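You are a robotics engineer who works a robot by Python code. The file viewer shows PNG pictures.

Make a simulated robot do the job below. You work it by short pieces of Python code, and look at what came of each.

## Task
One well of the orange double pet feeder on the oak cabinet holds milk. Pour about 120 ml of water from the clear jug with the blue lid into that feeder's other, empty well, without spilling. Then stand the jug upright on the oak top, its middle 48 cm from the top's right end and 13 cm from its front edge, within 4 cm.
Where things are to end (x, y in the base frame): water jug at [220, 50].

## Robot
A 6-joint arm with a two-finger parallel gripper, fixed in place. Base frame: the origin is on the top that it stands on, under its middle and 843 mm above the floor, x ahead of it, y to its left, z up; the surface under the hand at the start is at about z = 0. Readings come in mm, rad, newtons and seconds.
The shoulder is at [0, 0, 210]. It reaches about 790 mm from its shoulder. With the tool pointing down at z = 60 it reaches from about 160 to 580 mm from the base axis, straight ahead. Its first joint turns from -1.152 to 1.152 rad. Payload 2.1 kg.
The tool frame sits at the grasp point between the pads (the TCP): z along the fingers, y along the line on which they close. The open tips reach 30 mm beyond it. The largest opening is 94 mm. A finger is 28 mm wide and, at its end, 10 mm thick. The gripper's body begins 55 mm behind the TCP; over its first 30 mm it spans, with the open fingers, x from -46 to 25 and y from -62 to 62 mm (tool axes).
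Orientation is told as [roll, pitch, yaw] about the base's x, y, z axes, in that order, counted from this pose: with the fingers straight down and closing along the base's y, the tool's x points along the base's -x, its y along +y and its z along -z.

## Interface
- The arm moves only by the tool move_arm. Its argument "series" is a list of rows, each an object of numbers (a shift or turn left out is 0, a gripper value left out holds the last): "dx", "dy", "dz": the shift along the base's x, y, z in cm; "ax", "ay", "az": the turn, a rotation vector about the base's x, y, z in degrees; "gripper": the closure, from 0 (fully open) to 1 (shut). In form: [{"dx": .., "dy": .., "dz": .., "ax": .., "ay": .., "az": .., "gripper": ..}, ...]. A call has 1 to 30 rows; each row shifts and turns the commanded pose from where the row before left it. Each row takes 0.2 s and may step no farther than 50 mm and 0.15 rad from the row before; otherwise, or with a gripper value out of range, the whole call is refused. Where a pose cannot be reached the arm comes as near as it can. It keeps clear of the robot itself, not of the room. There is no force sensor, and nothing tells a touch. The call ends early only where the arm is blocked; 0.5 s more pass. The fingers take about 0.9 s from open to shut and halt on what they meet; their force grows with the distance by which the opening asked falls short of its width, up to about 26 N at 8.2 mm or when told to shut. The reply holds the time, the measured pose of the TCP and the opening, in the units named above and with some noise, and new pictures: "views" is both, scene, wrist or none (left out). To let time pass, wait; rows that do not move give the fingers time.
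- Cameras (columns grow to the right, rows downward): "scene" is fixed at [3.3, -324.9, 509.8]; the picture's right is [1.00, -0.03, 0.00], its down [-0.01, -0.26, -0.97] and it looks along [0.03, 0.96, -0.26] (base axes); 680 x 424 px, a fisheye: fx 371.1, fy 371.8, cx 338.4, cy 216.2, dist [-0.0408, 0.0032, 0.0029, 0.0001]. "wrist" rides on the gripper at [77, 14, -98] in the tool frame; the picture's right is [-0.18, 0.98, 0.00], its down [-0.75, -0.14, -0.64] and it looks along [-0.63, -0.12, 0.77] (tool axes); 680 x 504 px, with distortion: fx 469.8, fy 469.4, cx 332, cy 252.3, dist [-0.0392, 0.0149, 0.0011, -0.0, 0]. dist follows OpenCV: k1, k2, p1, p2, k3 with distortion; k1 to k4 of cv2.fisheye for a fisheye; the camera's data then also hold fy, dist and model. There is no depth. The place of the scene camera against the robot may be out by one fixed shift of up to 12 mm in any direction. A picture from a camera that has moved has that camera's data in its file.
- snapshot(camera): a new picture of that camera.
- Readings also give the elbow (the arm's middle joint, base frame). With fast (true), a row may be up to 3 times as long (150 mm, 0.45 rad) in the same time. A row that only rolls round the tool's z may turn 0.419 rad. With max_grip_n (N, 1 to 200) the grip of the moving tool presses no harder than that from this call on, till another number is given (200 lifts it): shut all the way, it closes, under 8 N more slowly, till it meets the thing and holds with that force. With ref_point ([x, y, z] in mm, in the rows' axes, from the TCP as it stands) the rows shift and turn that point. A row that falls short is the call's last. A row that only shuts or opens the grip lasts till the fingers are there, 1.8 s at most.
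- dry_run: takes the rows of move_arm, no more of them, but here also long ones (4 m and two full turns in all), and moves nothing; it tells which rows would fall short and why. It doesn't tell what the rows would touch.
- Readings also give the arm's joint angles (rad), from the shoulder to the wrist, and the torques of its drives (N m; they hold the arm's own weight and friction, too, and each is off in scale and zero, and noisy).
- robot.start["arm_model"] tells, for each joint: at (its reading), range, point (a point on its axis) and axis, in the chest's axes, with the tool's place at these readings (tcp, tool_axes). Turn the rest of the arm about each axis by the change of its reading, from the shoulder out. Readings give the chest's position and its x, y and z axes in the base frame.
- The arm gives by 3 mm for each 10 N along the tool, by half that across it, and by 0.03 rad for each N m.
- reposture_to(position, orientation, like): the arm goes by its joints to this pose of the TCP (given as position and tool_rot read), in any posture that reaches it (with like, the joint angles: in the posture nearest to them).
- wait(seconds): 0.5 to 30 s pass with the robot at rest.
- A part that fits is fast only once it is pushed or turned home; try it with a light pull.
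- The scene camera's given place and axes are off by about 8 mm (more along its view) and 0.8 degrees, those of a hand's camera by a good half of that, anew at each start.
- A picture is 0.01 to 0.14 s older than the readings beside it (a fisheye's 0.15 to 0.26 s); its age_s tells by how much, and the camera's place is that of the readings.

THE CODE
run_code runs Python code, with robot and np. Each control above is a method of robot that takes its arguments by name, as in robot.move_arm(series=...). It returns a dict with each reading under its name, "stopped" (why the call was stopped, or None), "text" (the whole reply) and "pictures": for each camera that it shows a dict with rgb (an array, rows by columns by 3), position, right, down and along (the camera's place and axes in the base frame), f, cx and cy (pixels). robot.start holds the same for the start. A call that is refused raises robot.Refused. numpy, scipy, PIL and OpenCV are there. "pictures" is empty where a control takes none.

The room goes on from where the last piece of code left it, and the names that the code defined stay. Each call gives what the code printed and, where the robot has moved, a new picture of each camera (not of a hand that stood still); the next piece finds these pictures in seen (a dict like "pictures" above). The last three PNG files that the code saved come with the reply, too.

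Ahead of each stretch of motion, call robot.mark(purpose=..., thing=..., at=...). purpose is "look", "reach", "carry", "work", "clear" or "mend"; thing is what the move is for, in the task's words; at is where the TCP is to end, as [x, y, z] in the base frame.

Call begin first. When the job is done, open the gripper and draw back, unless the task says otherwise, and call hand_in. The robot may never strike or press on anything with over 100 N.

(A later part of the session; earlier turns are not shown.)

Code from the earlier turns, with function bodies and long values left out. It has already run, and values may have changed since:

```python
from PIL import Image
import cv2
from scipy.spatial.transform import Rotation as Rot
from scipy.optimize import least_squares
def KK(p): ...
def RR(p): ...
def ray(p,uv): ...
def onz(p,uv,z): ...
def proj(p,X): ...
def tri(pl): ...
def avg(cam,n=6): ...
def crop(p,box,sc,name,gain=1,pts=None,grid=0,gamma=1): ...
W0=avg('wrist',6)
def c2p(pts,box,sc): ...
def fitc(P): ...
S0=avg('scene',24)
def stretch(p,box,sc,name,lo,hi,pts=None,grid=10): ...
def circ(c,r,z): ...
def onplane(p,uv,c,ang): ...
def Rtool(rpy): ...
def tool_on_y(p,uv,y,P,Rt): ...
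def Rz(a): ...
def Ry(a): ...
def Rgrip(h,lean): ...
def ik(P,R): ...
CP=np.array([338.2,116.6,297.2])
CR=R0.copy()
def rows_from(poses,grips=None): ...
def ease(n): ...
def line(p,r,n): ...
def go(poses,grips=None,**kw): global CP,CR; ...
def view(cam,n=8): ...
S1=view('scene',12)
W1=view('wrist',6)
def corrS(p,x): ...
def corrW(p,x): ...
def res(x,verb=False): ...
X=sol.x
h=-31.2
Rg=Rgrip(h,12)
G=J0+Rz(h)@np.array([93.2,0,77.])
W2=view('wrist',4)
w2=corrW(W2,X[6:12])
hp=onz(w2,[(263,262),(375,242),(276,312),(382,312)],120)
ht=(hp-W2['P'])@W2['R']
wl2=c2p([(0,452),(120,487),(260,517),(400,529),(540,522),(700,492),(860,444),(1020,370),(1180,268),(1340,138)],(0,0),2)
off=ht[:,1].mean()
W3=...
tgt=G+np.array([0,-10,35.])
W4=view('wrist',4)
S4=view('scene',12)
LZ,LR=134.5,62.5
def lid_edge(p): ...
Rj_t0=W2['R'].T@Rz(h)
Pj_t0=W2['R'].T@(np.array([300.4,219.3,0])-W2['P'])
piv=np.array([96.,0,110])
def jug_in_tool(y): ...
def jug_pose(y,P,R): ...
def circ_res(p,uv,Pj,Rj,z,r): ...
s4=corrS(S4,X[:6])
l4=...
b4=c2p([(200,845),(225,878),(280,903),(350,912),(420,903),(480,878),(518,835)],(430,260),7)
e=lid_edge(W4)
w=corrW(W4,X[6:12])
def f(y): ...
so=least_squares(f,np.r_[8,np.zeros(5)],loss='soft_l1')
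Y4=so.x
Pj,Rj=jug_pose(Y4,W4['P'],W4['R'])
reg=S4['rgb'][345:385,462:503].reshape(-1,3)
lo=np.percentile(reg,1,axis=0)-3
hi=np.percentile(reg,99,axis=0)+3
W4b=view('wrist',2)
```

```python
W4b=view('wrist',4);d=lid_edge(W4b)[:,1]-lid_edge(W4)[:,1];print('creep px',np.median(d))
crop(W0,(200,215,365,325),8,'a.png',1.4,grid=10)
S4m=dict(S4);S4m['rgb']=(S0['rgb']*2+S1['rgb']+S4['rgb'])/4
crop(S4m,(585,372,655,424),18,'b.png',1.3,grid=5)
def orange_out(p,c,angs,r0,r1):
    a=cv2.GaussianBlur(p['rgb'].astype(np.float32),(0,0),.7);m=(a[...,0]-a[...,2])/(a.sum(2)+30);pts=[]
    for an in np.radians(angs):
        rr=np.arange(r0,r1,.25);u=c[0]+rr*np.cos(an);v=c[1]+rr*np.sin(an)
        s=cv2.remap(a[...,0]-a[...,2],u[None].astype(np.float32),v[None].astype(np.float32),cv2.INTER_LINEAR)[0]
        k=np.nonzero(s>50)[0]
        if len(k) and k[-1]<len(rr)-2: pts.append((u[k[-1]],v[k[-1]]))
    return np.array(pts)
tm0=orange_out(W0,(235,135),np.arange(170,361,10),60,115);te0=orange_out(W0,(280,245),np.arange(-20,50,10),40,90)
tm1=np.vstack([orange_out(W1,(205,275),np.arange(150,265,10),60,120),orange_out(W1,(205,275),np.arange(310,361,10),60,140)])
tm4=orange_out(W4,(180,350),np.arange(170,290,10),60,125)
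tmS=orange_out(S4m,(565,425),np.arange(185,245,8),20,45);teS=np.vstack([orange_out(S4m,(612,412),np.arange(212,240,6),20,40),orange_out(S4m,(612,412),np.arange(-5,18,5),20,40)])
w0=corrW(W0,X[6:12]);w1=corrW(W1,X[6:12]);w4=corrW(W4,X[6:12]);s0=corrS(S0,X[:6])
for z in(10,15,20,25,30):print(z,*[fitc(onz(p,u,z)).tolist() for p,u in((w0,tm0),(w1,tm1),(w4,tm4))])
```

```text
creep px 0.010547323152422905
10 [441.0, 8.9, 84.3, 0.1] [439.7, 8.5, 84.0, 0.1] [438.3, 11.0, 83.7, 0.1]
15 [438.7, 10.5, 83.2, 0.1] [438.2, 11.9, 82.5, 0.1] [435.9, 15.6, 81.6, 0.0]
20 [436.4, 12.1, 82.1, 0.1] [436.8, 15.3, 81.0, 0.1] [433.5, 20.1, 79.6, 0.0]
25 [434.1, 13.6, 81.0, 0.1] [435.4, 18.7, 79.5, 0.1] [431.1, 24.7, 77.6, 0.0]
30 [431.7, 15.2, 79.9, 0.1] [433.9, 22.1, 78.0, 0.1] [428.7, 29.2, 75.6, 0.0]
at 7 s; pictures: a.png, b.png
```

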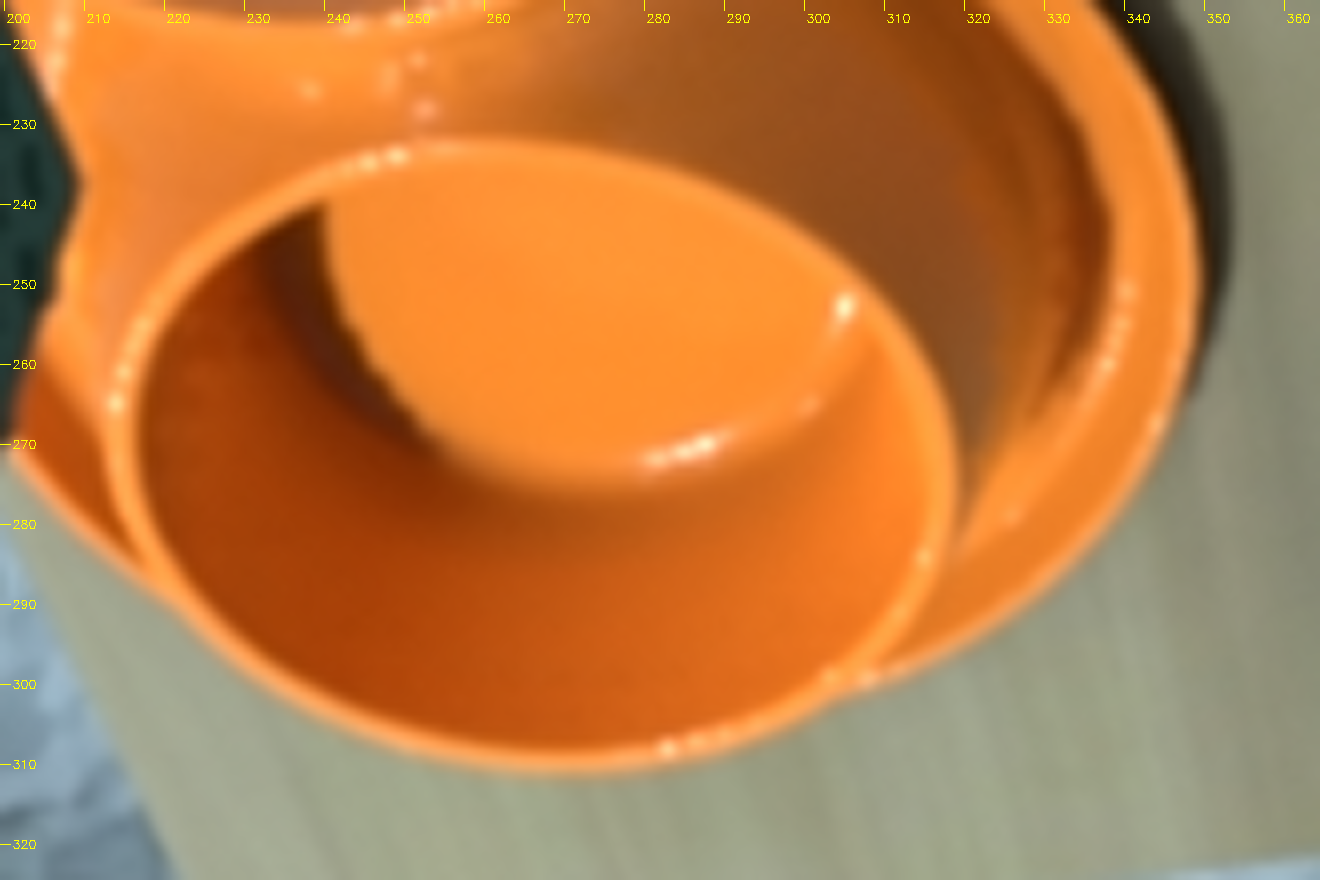

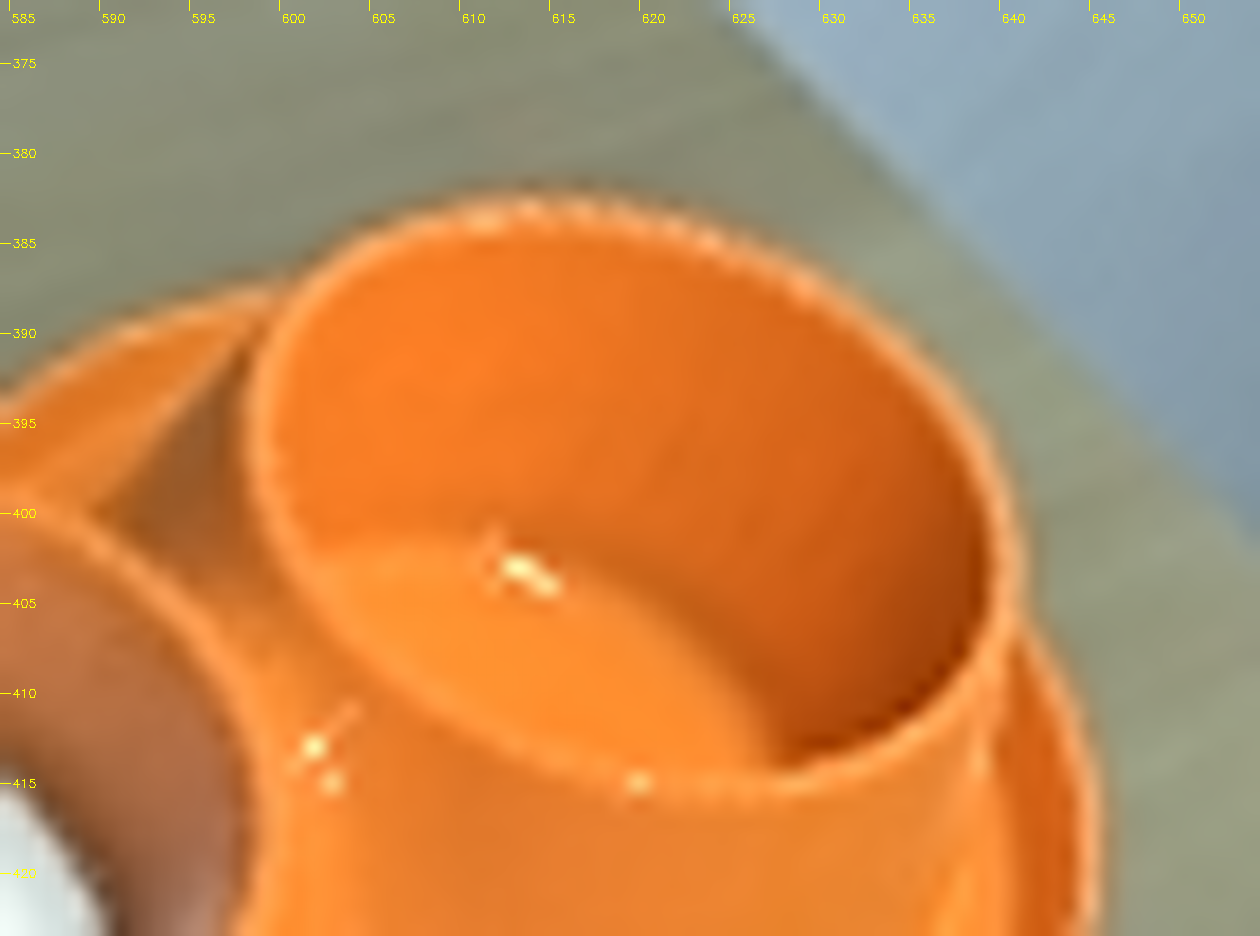

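```python
fw=c2p([(450,455),(520,487),(600,494),(700,474),(790,425),(850,350)],(200,215),8)
fs=c2p([(330,552),(420,540),(520,552),(620,595),(700,660),(765,745)],(585,372),18)
EC=np.array([559.4,7.8])
for z in(0,3,6,9):print(z,np.round(np.linalg.norm(onz(w0,fw,z)[:,:2]-EC,axis=1),1),np.round(np.linalg.norm(onz(s0,fs,z)[:,:2]-EC,axis=1),1))
# jug silhouette radius by height from the scene view
sil=c2p([(122,830),(133,740),(143,640),(152,540),(162,430),(585,855),(622,760),(660,650),(692,560),(728,465)],(435,295),10)
for d in ray(s0,sil):
    o=s0['position']-[300.6,219.7,0];tt=-(o[:2]@d[:2])/(d[:2]@d[:2]);q=o+tt*d;print(round(np.hypot(*q[:2]),1),round(q[2]),end=' | ')
g=np.mgrid[-62:62.1:1,-62:62.1:1,3.5:134:1].reshape(3,-1).T
def rin(z): return 48.6+(58.5-48.6)*z/134
g=g[np.hypot(g[:,0],g[:,1])<rin(g[:,2])]
def vol(th,lip):
    n=np.array([np.sin(np.radians(th)),0,np.cos(np.radians(th))]);return ((g-lip)@n<0).sum()/1000
print();print([(z,round((g[:,2]<z).sum()/1000)) for z in(50,60,70,77,85)])
for lip in([-72,0,133],[-59,0,133]):print(lip,[(th,round(vol(th,np.array(lip)))) for th in range(30,70,4)])
LIP=np.array([-73,0,134.])
def tcp_for(y,Pj,Rj):
    p,r=jug_in_tool(y);R=Rj@r.T;return Pj-R@p,R
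def pose_lip(y,L,hd,th):
    Rj=Rz(hd)@Ry(-th);return tcp_for(y,np.array(L)-Rj@LIP,Rj)
JS=np.vstack([circ((0,0),50.9+10*z/134,z) for z in np.linspace(0,134,20)]+[[LIP]]+[np.linspace([-58,0,95],LIP,8)])
def feeder_h(Q):
    r=np.minimum(np.linalg.norm(Q[:,:2]-EC,axis=1),np.linalg.norm(Q[:,:2]-[439.5,9.8],axis=1))
    return np.interp(r,[0,56,78,88,89],[49,49,13,13,0])
def clear(y,P,R):
    Pj,Rj=jug_pose(y,P,R);Q=Pj+JS@Rj.T;return round((Q[:,2]-feeder_h(Q)).min()),round(Q[:,1].max())
for hd in(105,115,125):
  for th,lz in((20,125),(35,112),(42,105),(50,98),(58,90)):
    L=np.r_[EC+14*np.array([np.cos(np.radians(hd)),np.sin(np.radians(hd))]),lz];P,R=pose_lip(Y4,L,hd,th);print(hd,th,np.round(P),ik(P,R).tolist(),clear(Y4,P,R))
```

```text
0 [45.1 47.5 47.4 45.7 43.7 41.4] [47.  48.3 49.1 48.4 46.8 46. ]
3 [42.4 44.7 44.6 43.3 41.8 40.4] [44.2 44.6 45.  44.2 43.  43. ]
6 [39.7 41.9 41.8 40.8 40.1 39.5] [41.5 41.1 40.9 40.1 39.2 40.3]
9 [37.1 39.1 39.1 38.5 38.4 38.8] [39.1 37.7 36.9 35.9 35.6 37.7]
50.4 -2 | 52.0 23 | 54.0 50 | 56.0 75 | 57.9 103 | 50.6 12 | 52.7 39 | 54.2 68 | 55.9 91 | 58.2 115 | 
[(50, 378), (60, 465), (70, 554), (77, 618), (85, 693)]
[-72, 0, 133] [(30, 761), (34, 697), (38, 627), (42, 552), (46, 469), (50, 380), (54, 294), (58, 217), (62, 151), (66, 95)]
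[-59, 0, 133] [(30, 834), (34, 781), (38, 723), (42, 660), (46, 591), (50, 514), (54, 429), (58, 348), (62, 273), (66, 204)]
105 20 [511. 185. 127.] [-0.34, 0.9, 1.74, 0.01, 1.56, -1.52, 456.91] (-6, 180)
105 35 [513. 179. 158.] [-0.24, 0.88, 1.66, 0.27, 1.57, -1.62, 461.71] (15, 196)
105 42 [515. 173. 170.] [-0.18, 0.88, 1.64, 0.39, 1.59, -1.67, 464.54] (20, 199)
105 50 [518. 163. 185.] [-0.12, 0.91, 1.62, 0.53, 1.64, -1.72, 468.77] (29, 200)
105 58 [521. 150. 196.] [-0.06, 0.95, 1.6, 0.67, 1.69, -1.76, 473.49] (33, 198)
115 20 [481. 174. 127.] [-0.34, 0.75, 1.85, 0.01, 1.57, -1.69, 426.27] (-6, 173)
115 35 [484. 169. 158.] [-0.23, 0.77, 1.75, 0.27, 1.62, -1.79, 441.12] (15, 188)
115 42 [487. 163. 170.] [-0.18, 0.79, 1.71, 0.38, 1.66, -1.84, 448.98] (20, 191)
115 50 [491. 153. 185.] [-0.12, 0.85, 1.66, 0.51, 1.73, -1.88, 459.08] (29, 193)
115 58 [497. 141. 196.] [-0.05, 0.92, 1.62, 0.64, 1.8, -1.9, 469.66] (33, 191)
125 20 [454. 158. 127.] [-0.33, 0.63, 1.94, 0.01, 1.57, -1.88, 396.37] (-23, 162)
125 35 [457. 153. 158.] [-0.22, 0.67, 1.81, 0.26, 1.67, -1.98, 421.44] (5, 176)
125 42 [461. 148. 170.] [-0.17, 0.72, 1.76, 0.36, 1.73, -2.01, 434.25] (15, 180)
125 50 [467. 139. 185.] [-0.11, 0.8, 1.7, 0.48, 1.81, -2.04, 450.01] (29, 181)
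125 58 [475. 128. 196.] [-0.05, 0.9, 1.64, 0.6, 1.9, -2.06, 466.15] (33, 181)
at 7 s; pictures: none, as the robot has not moved
```

```python
HD=103
def Lpos(z,back=20): return np.r_[EC+back*np.array([np.cos(np.radians(HD)),np.sin(np.radians(HD))]),z]
PC,RC=pose_lip(Y4,Lpos(132),HD,27)
Pj,Rj=jug_pose(Y4,CP,CR);h0=np.degrees(np.arctan2(Rj[1,0],Rj[0,0]));th0=np.degrees(np.arcsin(Rj[2,0]));print(h0,th0)
jr=jug_in_tool(Y4)[1]
E0=Rot.from_matrix((Rz(h0)@Ry(-th0)).T@Rj).as_rotvec()
n=28;ps=[]
for i,s in enumerate(ease(n)):
    u=(i+1)/n
    Rjs=Rz(h0+(HD-h0)*s)@Ry(-(th0+(27-th0)*(.35*s+.65*s**3)))@Rot.from_rotvec(E0*(1-s)).as_matrix()
    P=CP+(PC-CP)*s+np.array([0,0,42*np.sin(np.pi*u)**1.5])
    ps.append((P,Rjs@jr.T))
for P,R in ps[::2]+ps[-1:]:
    Pj,Rj=jug_pose(Y4,P,R);print(np.round(P),np.round(Pj),np.round(Pj+Rj@LIP),clear(Y4,P,R),ik(P,R).tolist())
print(robot.dry_run(series=rows_from(ps))['text'])
```

```text
-32.87031971812707 7.353622397199149
[381. 162. 114.] [316. 202.  26.] [240. 251. 149.] (19, 272) [-0.33, 0.51, 2.09, 0.16, 1.71, 0.87, 352.11]
[384. 162. 121.] [317. 199.  33.] [239. 243. 156.] (26, 268) [-0.33, 0.51, 2.05, 0.15, 1.71, 0.82, 358.88]
[391. 164. 132.] [320. 192.  43.] [237. 227. 165.] (36, 260) [-0.34, 0.52, 1.99, 0.13, 1.72, 0.71, 370.67]
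[400. 166. 143.] [327. 182.  54.] [238. 203. 176.] (46, 248) [-0.35, 0.55, 1.93, 0.1, 1.73, 0.55, 385.8]
[412. 168. 155.] [338. 169.  64.] [245. 171. 185.] (56, 231) [-0.36, 0.59, 1.86, 0.06, 1.74, 0.36, 402.18]
[426. 171. 165.] [355. 155.  73.] [262. 134. 192.] (64, 211) [-0.37, 0.63, 1.79, 0.02, 1.73, 0.13, 417.59]
[441. 175. 172.] [379. 142.  79.] [292.  97. 196.] (69, 193) [-0.39, 0.66, 1.73, -0.02, 1.71, -0.12, 430.23]
[456. 178. 177.] [407. 132.  82.] [332.  63. 195.] (58, 183) [-0.39, 0.7, 1.69, -0.04, 1.67, -0.39, 439.38]
[471. 181. 179.] [437. 128.  80.] [380.  38. 190.] (40, 177) [-0.38, 0.72, 1.66, -0.04, 1.62, -0.65, 445.65]
[485. 184. 177.] [466. 129.  76.] [430.  23. 180.] (40, 177) [-0.37, 0.75, 1.65, -0.02, 1.58, -0.9, 450.59]
[497. 187. 173.] [491. 134.  69.] [477.  18. 168.] (38, 181) [-0.35, 0.79, 1.64, 0.03, 1.55, -1.13, 455.63]
[506. 189. 168.] [509. 140.  61.] [514.  20. 155.] (41, 187) [-0.33, 0.84, 1.63, 0.07, 1.54, -1.31, 461.03]
[513. 191. 161.] [520. 146.  53.] [540.  24. 142.] (31, 192) [-0.32, 0.88, 1.62, 0.11, 1.55, -1.44, 465.7]
[516. 191. 156.] [526. 150.  47.] [553.  27. 134.] (24, 195) [-0.31, 0.91, 1.63, 0.13, 1.55, -1.51, 468.11]
[517. 191. 155.] [527. 150.  46.] [555.  27. 132.] (23, 196) [-0.31, 0.91, 1.63, 0.13, 1.55, -1.52, 468.22]
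every row is in reach
at 7 s; pictures: scene, wrist
```

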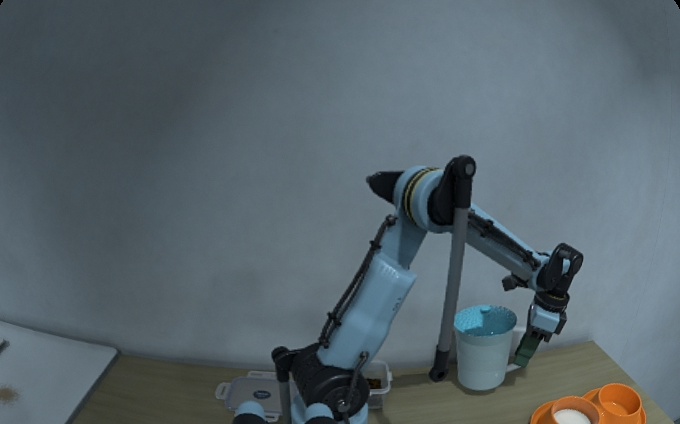

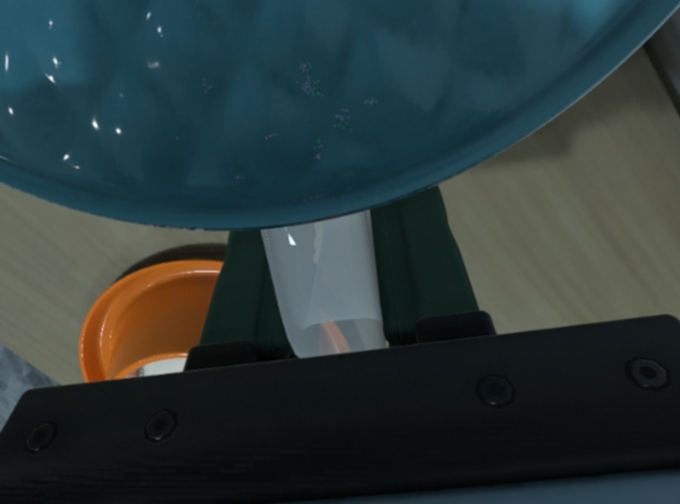

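```python
robot.mark(purpose='carry',thing='water jug',at=[round(float(v)) for v in PC])
r=go(ps)
W5=view('wrist',4);S5=view('scene',20)
crop(S5,(520,250,680,424),6,'a.png',1.4,grid=10)
d=lid_edge(W5)[:,1]-lid_edge(W4)[:,1];print('creep px',np.median(d))
```

```text
t 12.7 stop None pos [517.0, 192.0, 155.3] err [0.4 0.6 0.7] [ 0.11  0.17 -0.25] w 21.1 q [-0.309, 0.913, 0.0, 1.627, 0.136, 1.557, -1.515] tau [0.53, -15.17, -0.75, -9.49, -0.26, 0.01, 0.13]
creep px -0.4551685284823179
at 13 s; pictures: scene, wrist, a.png
```

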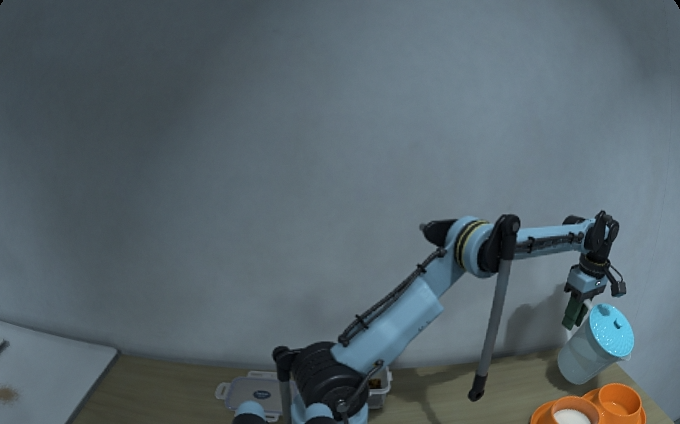

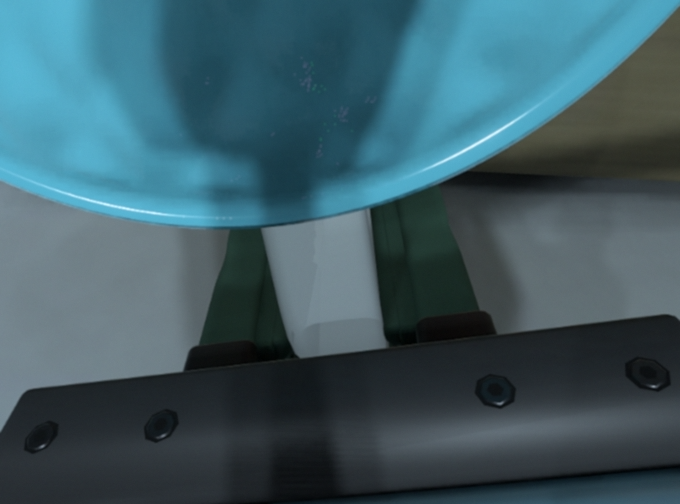

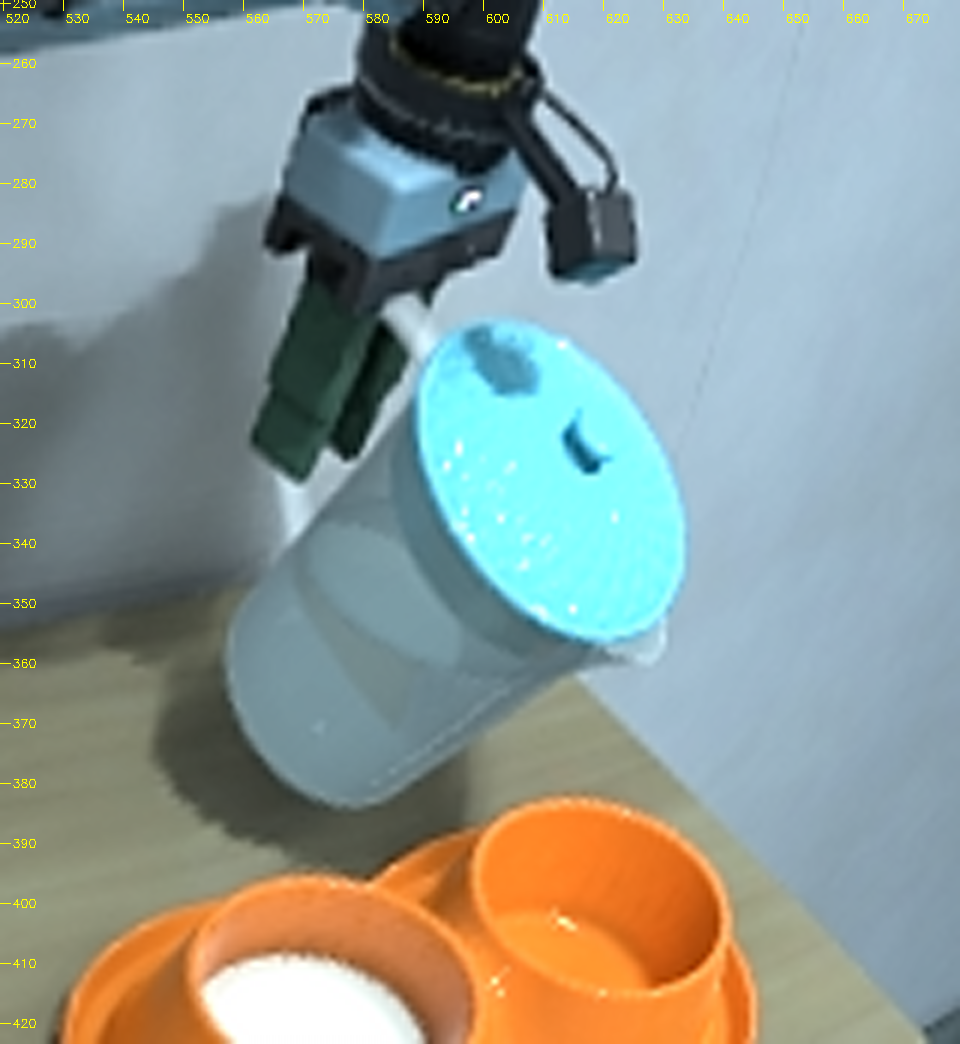

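```python
def surf(Pj,Rj,zc):
    # level through the jug's axis at height zc
    n=Rj[2];pts=[]
    for a in np.linspace(0,2*np.pi,70):
        z=zc
        for k in range(8):
            r=rin(z);z=zc-(n[0]*r*np.cos(a)+n[1]*r*np.sin(a))/n[2]
        pts.append((r*np.cos(a),r*np.sin(a),z))
    return Pj+np.array(pts)@Rj.T
def volc(Rj,zc): return ((g-[0,0,zc])@Rj[2]<0).sum()/1000
s5=corrS(S5,X[:6]);Pj,Rj=jug_pose(Y4,S5['P'],S5['R']);print(np.degrees(np.arccos(Rj[2,2])),Pj+Rj@LIP)
reg=S5['rgb'][345:375,568:592].reshape(-1,3); lo=np.percentile(reg,1,axis=0)-8;hi=np.percentile(reg,99,axis=0)+8
stretch(S5,(550,295,640,390),12,'a.png',lo,hi,grid=5)
pts=np.vstack([proj(s5,Pj+circ((0,0),LR+.5,LZ+1)@Rj.T),proj(s5,Pj+circ((0,0),50.9,2)@Rj.T),proj(s5,Pj+Rj@LIP),proj(s5,surf(Pj,Rj,77))])
stretch(S5,(550,295,640,390),12,'b.png',lo,hi,pts,grid=5)
crop(S5,(605,335,645,375),24,'c.png',1.4,proj(s5,Pj+Rj@LIP),grid=5)
```

```text
27.14946226354887 [554.47882868  27.74084279 132.30858701]
at 13 s; pictures: a.png, b.png, c.png
```

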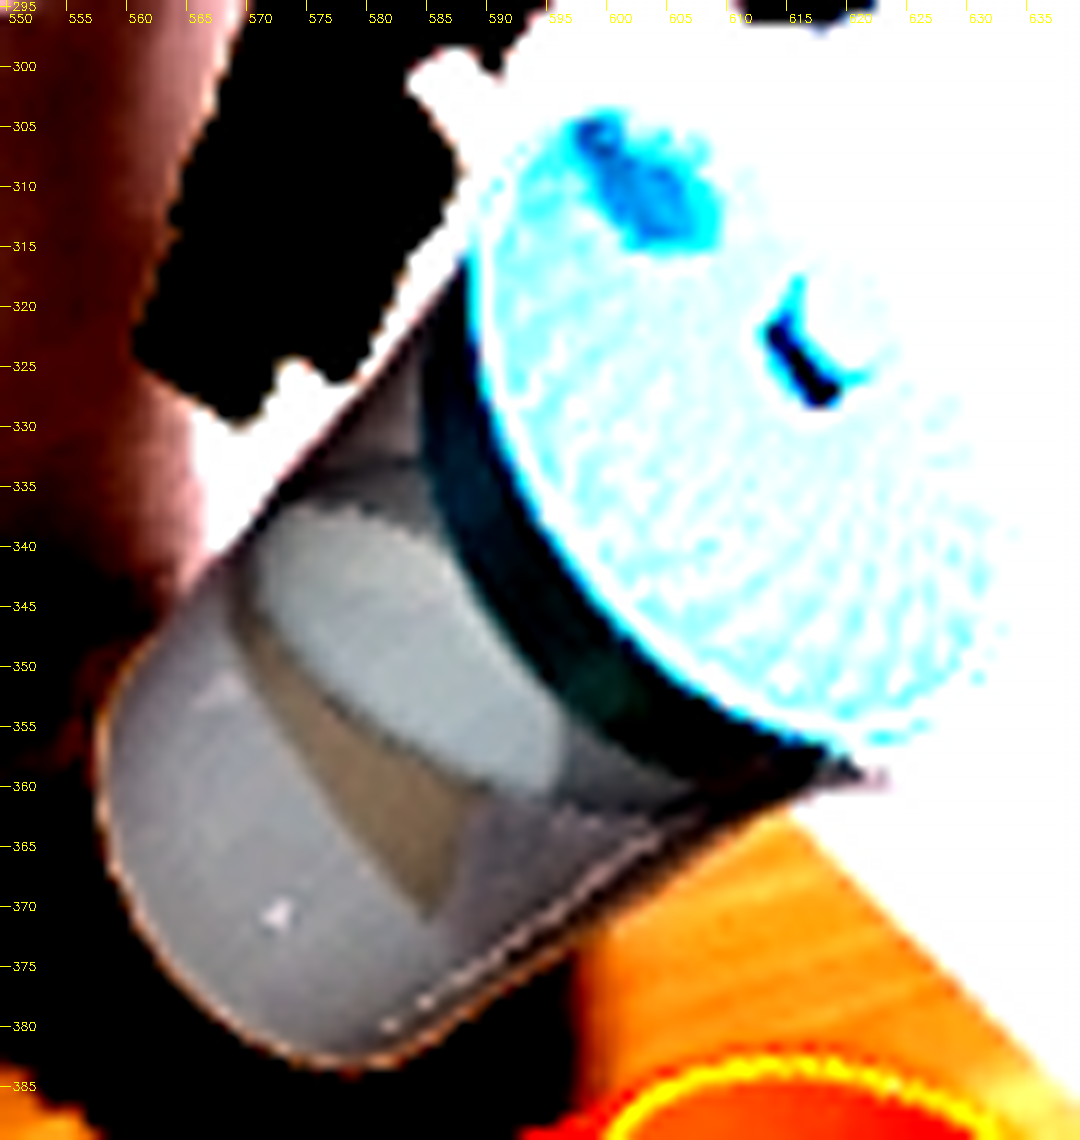

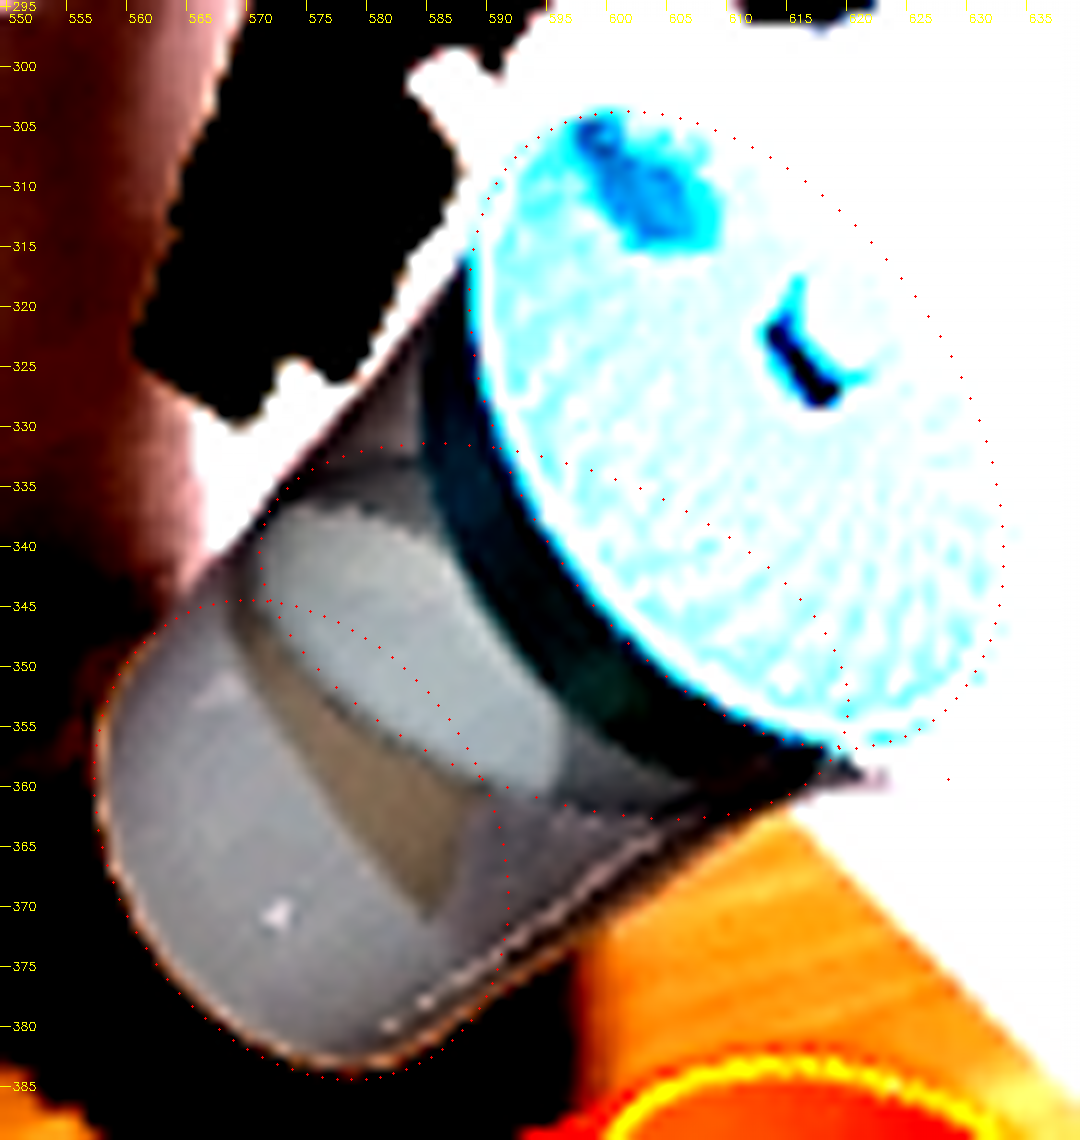

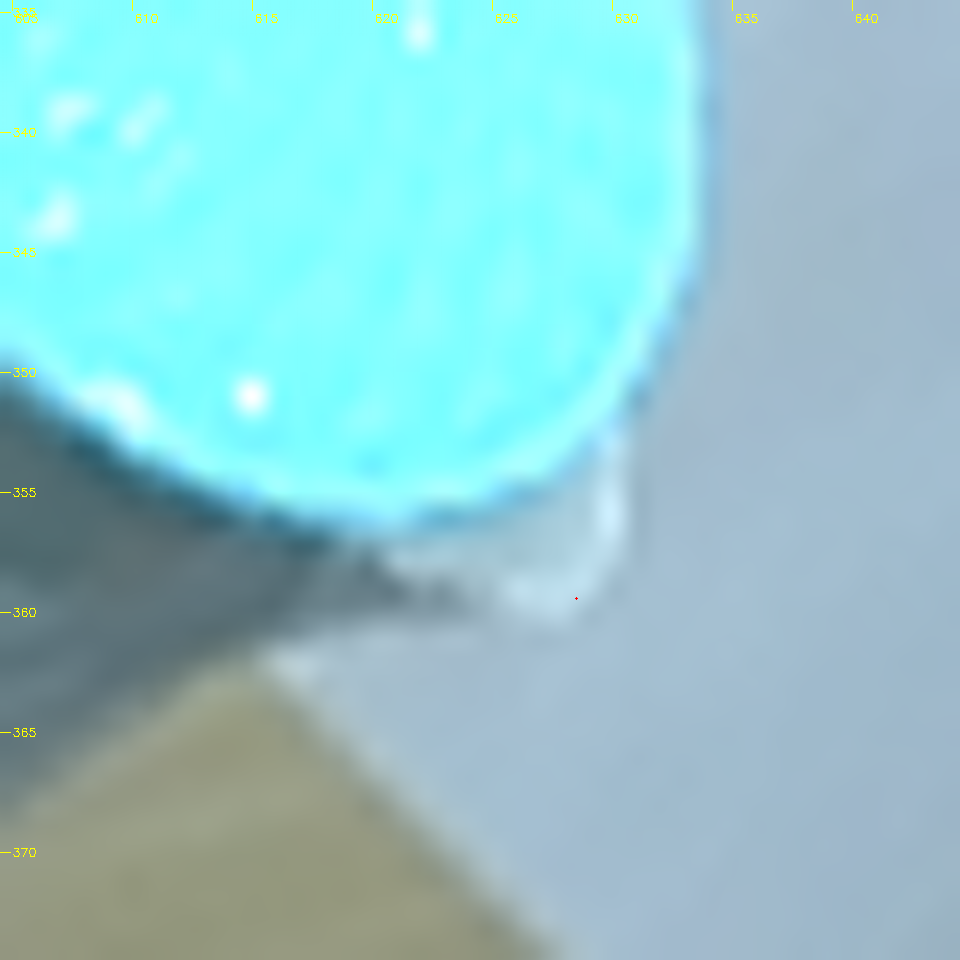

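```python
def lipz(th): return np.interp(th,[20,27,33,38,42,46,52,58],[150,132,119,108,101,96,90,86])
def tilt_poses(ths): return [pose_lip(Y4,Lpos(lipz(th)),HD,th) for th in ths]
ths=[27.6,29,31,33.2,35.3,37.1,38.6,39.8,40.8,41.5,42,42]
ps=tilt_poses(ths);print([clear(Y4,*p)[0] for p in ps])
robot.mark(purpose='work',thing='pour water from the jug into the empty well',at=[round(float(v)) for v in ps[-1][0]])
r=go(ps,views='scene')
fr=[r['pictures']['scene']]+[robot.snapshot(camera='scene')['pictures']['scene'] for i in range(7)]
def strip(fr,name,box=(560,330,660,424),sc=4,gain=1.3,nc=4):
    x0,y0,x1,y1=box
    ims=[cv2.resize(np.clip(f['rgb'][y0:y1,x0:x1]*gain,0,255).astype(np.uint8),None,fx=sc,fy=sc,interpolation=cv2.INTER_CUBIC) for f in fr]
    while len(ims)%nc: ims.append(ims[0]*0)
    Image.fromarray(np.vstack([np.hstack(ims[i:i+nc]) for i in range(0,len(ims),nc)])).save(name)
strip(fr,'a.png')
S6=view('scene',12)
crop(S6,(550,310,660,424),9,'b.png',1.3,grid=10)
```

```text
[22, 21, 20, 19, 17, 16, 16, 16, 16, 16, 16, 16]
t 15.5 stop None pos [519.5, 181.6, 167.8] err [0.3 1.5 1.4] [-0.04 -0.09  0.26] w 21.1 q [-0.199, 0.902, 0.0, 1.635, 0.393, 1.576, -1.63] tau [0.4, -15.27, -0.76, -9.43, 0.47, -0.09, 0.06]
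at 20 s; pictures: scene, wrist, a.png, b.png
```

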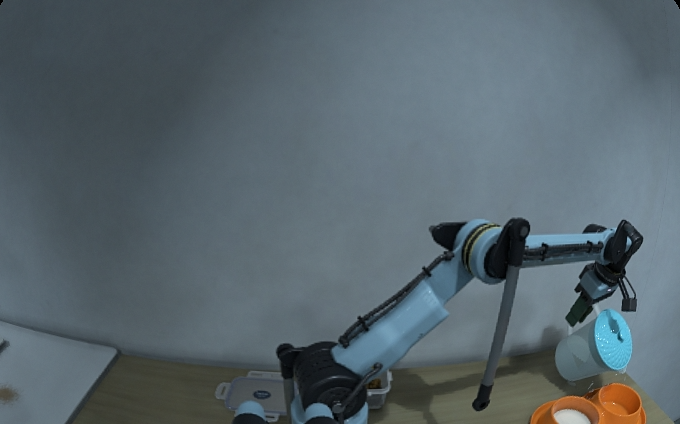

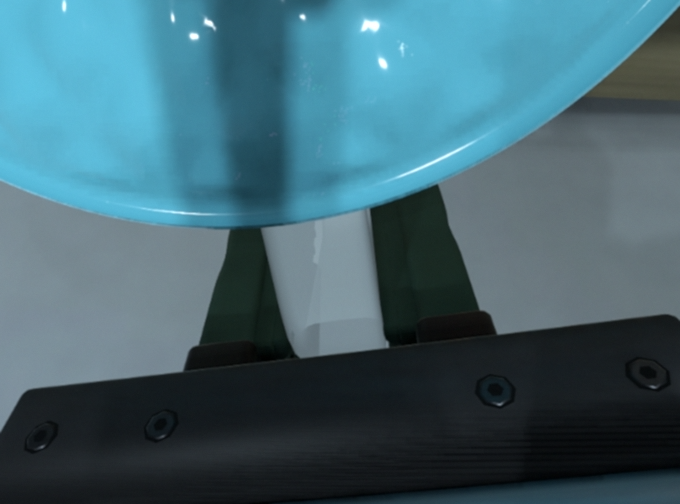

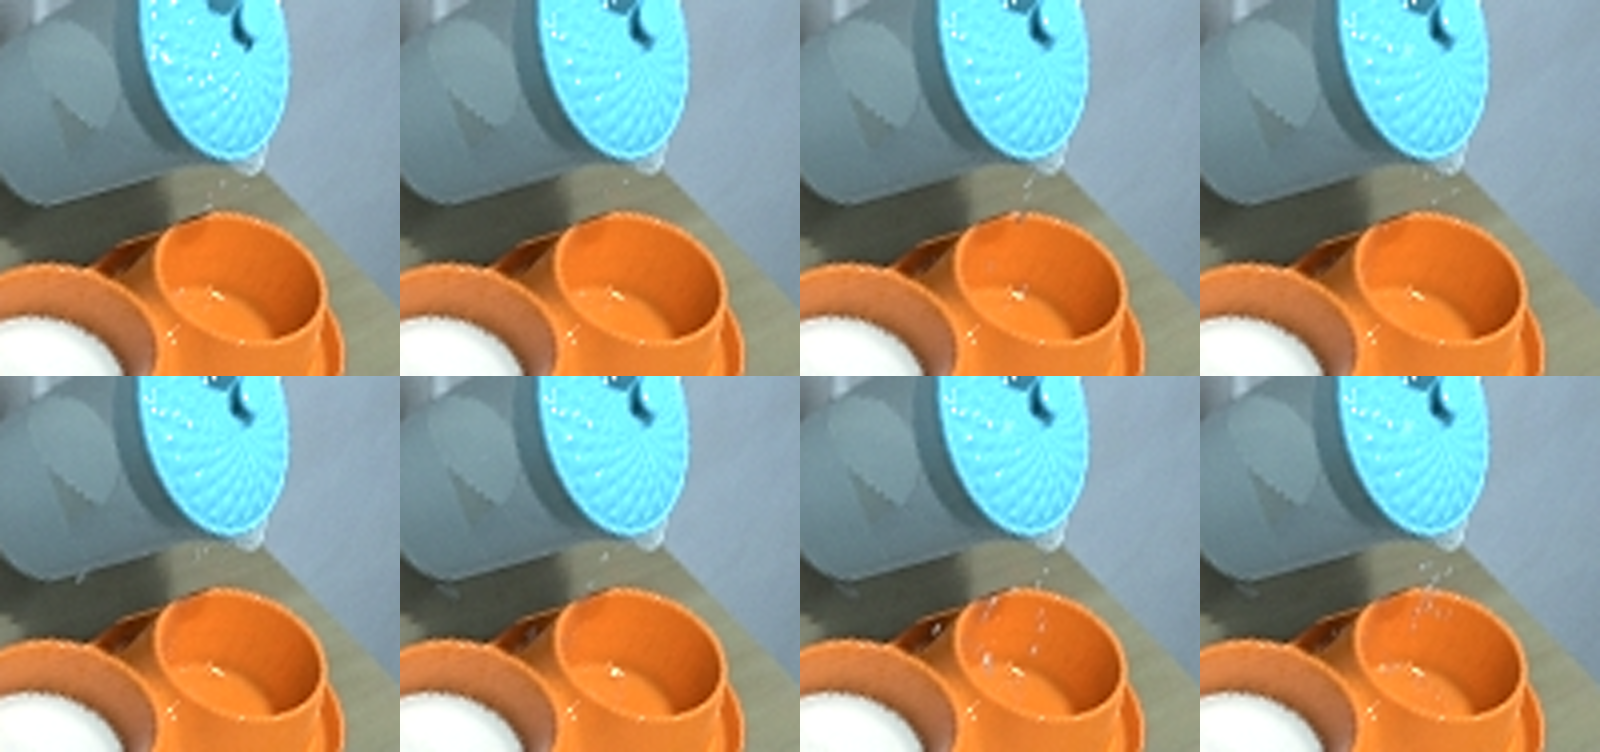

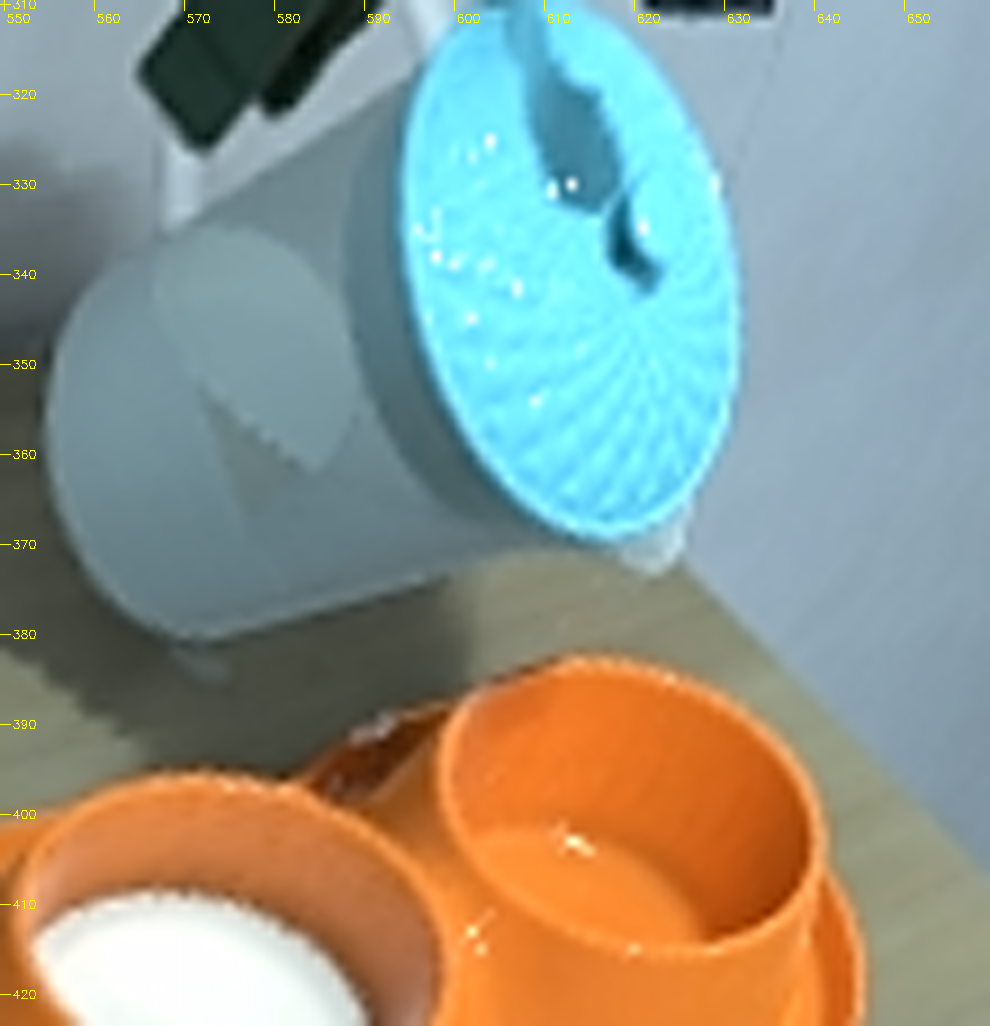

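```python
ps=[pose_lip(Y4,Lpos(104,15),HD,38),pose_lip(Y4,Lpos(107,12),HD,36.5)]
robot.mark(purpose='mend',thing='stop the dribble from the jug',at=[round(float(v)) for v in ps[-1][0]])
r=go(ps,views='scene')
S7=view('scene',20);W7=view('wrist',3)
print([clear(Y4,*p) for p in ps],'creep',np.median(lid_edge(W7)[:,1]-lid_edge(W4)[:,1]))
crop(S7,(550,310,660,424),9,'b.png',1.3,grid=10)
strip(fr,'a.png',box=(565,360,645,420),sc=6,nc=3)
D=dict(S7);D['rgb']=128+4*(S7['rgb']*S5['rgb'][385:424,650:660].mean()/S7['rgb'][385:424,650:660].mean()-S5['rgb']);crop(D,(550,360,660,424),10,'c.png',grid=10)
```

```text
t 21.6 stop None pos [519.9, 178.2, 155.9] err [ 0.1  0.4 -1.2] [ 0.09 -0.13  0.26] w 21.1 q [-0.225, 0.908, 0.0, 1.653, 0.302, 1.566, -1.606] tau [0.15, -15.39, -0.67, -9.42, 0.2, -0.17, 0.04]
Traceback (most recent call last):
  File "code19", line 6, in <module>
    print([clear(Y4,*p) for p in ps],'creep',np.median(lid_edge(W7)[:,1]-lid_edge(W4)[:,1]))
                                                       ~~~~~~~~~~~~~~~~~^~~~~~~~~~~~~~~~~~
ValueError: operands could not be broadcast together with shapes (55,) (56,)
at 26 s; pictures: scene, wrist
```

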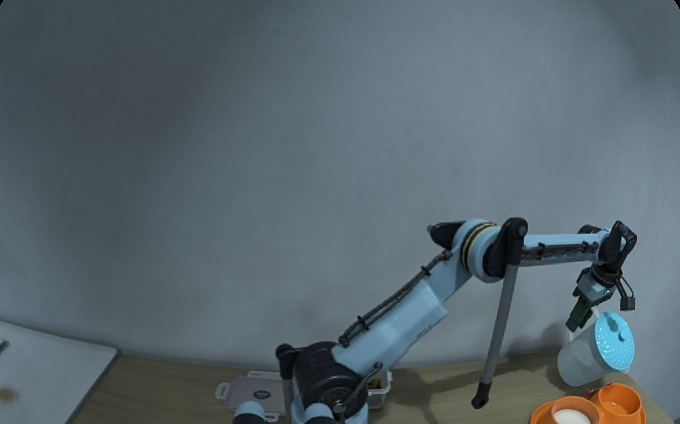

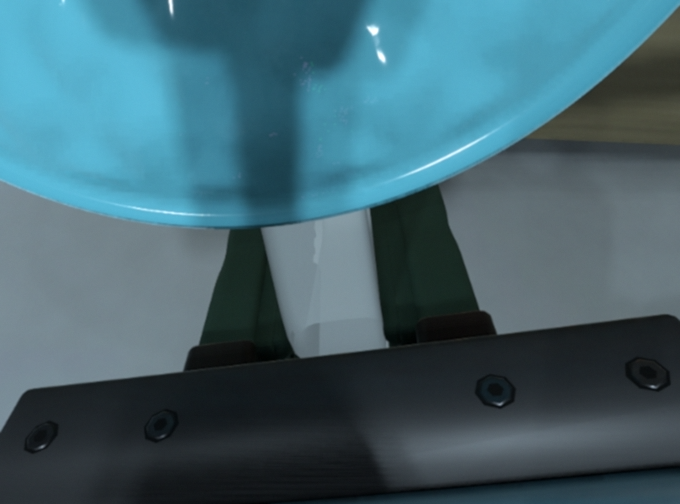

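```python
S7=view('scene',20)
crop(S7,(550,310,660,424),9,'b.png',1.3,grid=10)
strip(fr,'a.png',box=(565,360,645,420),sc=6,nc=3)
D=dict(S7);D['rgb']=128+4*(S7['rgb']*S5['rgb'][385:424,650:660].mean()/S7['rgb'][385:424,650:660].mean()-S5['rgb']);crop(D,(550,360,660,424),10,'c.png',grid=10)
```

```text
at 26 s; pictures: b.png, a.png, c.png
```

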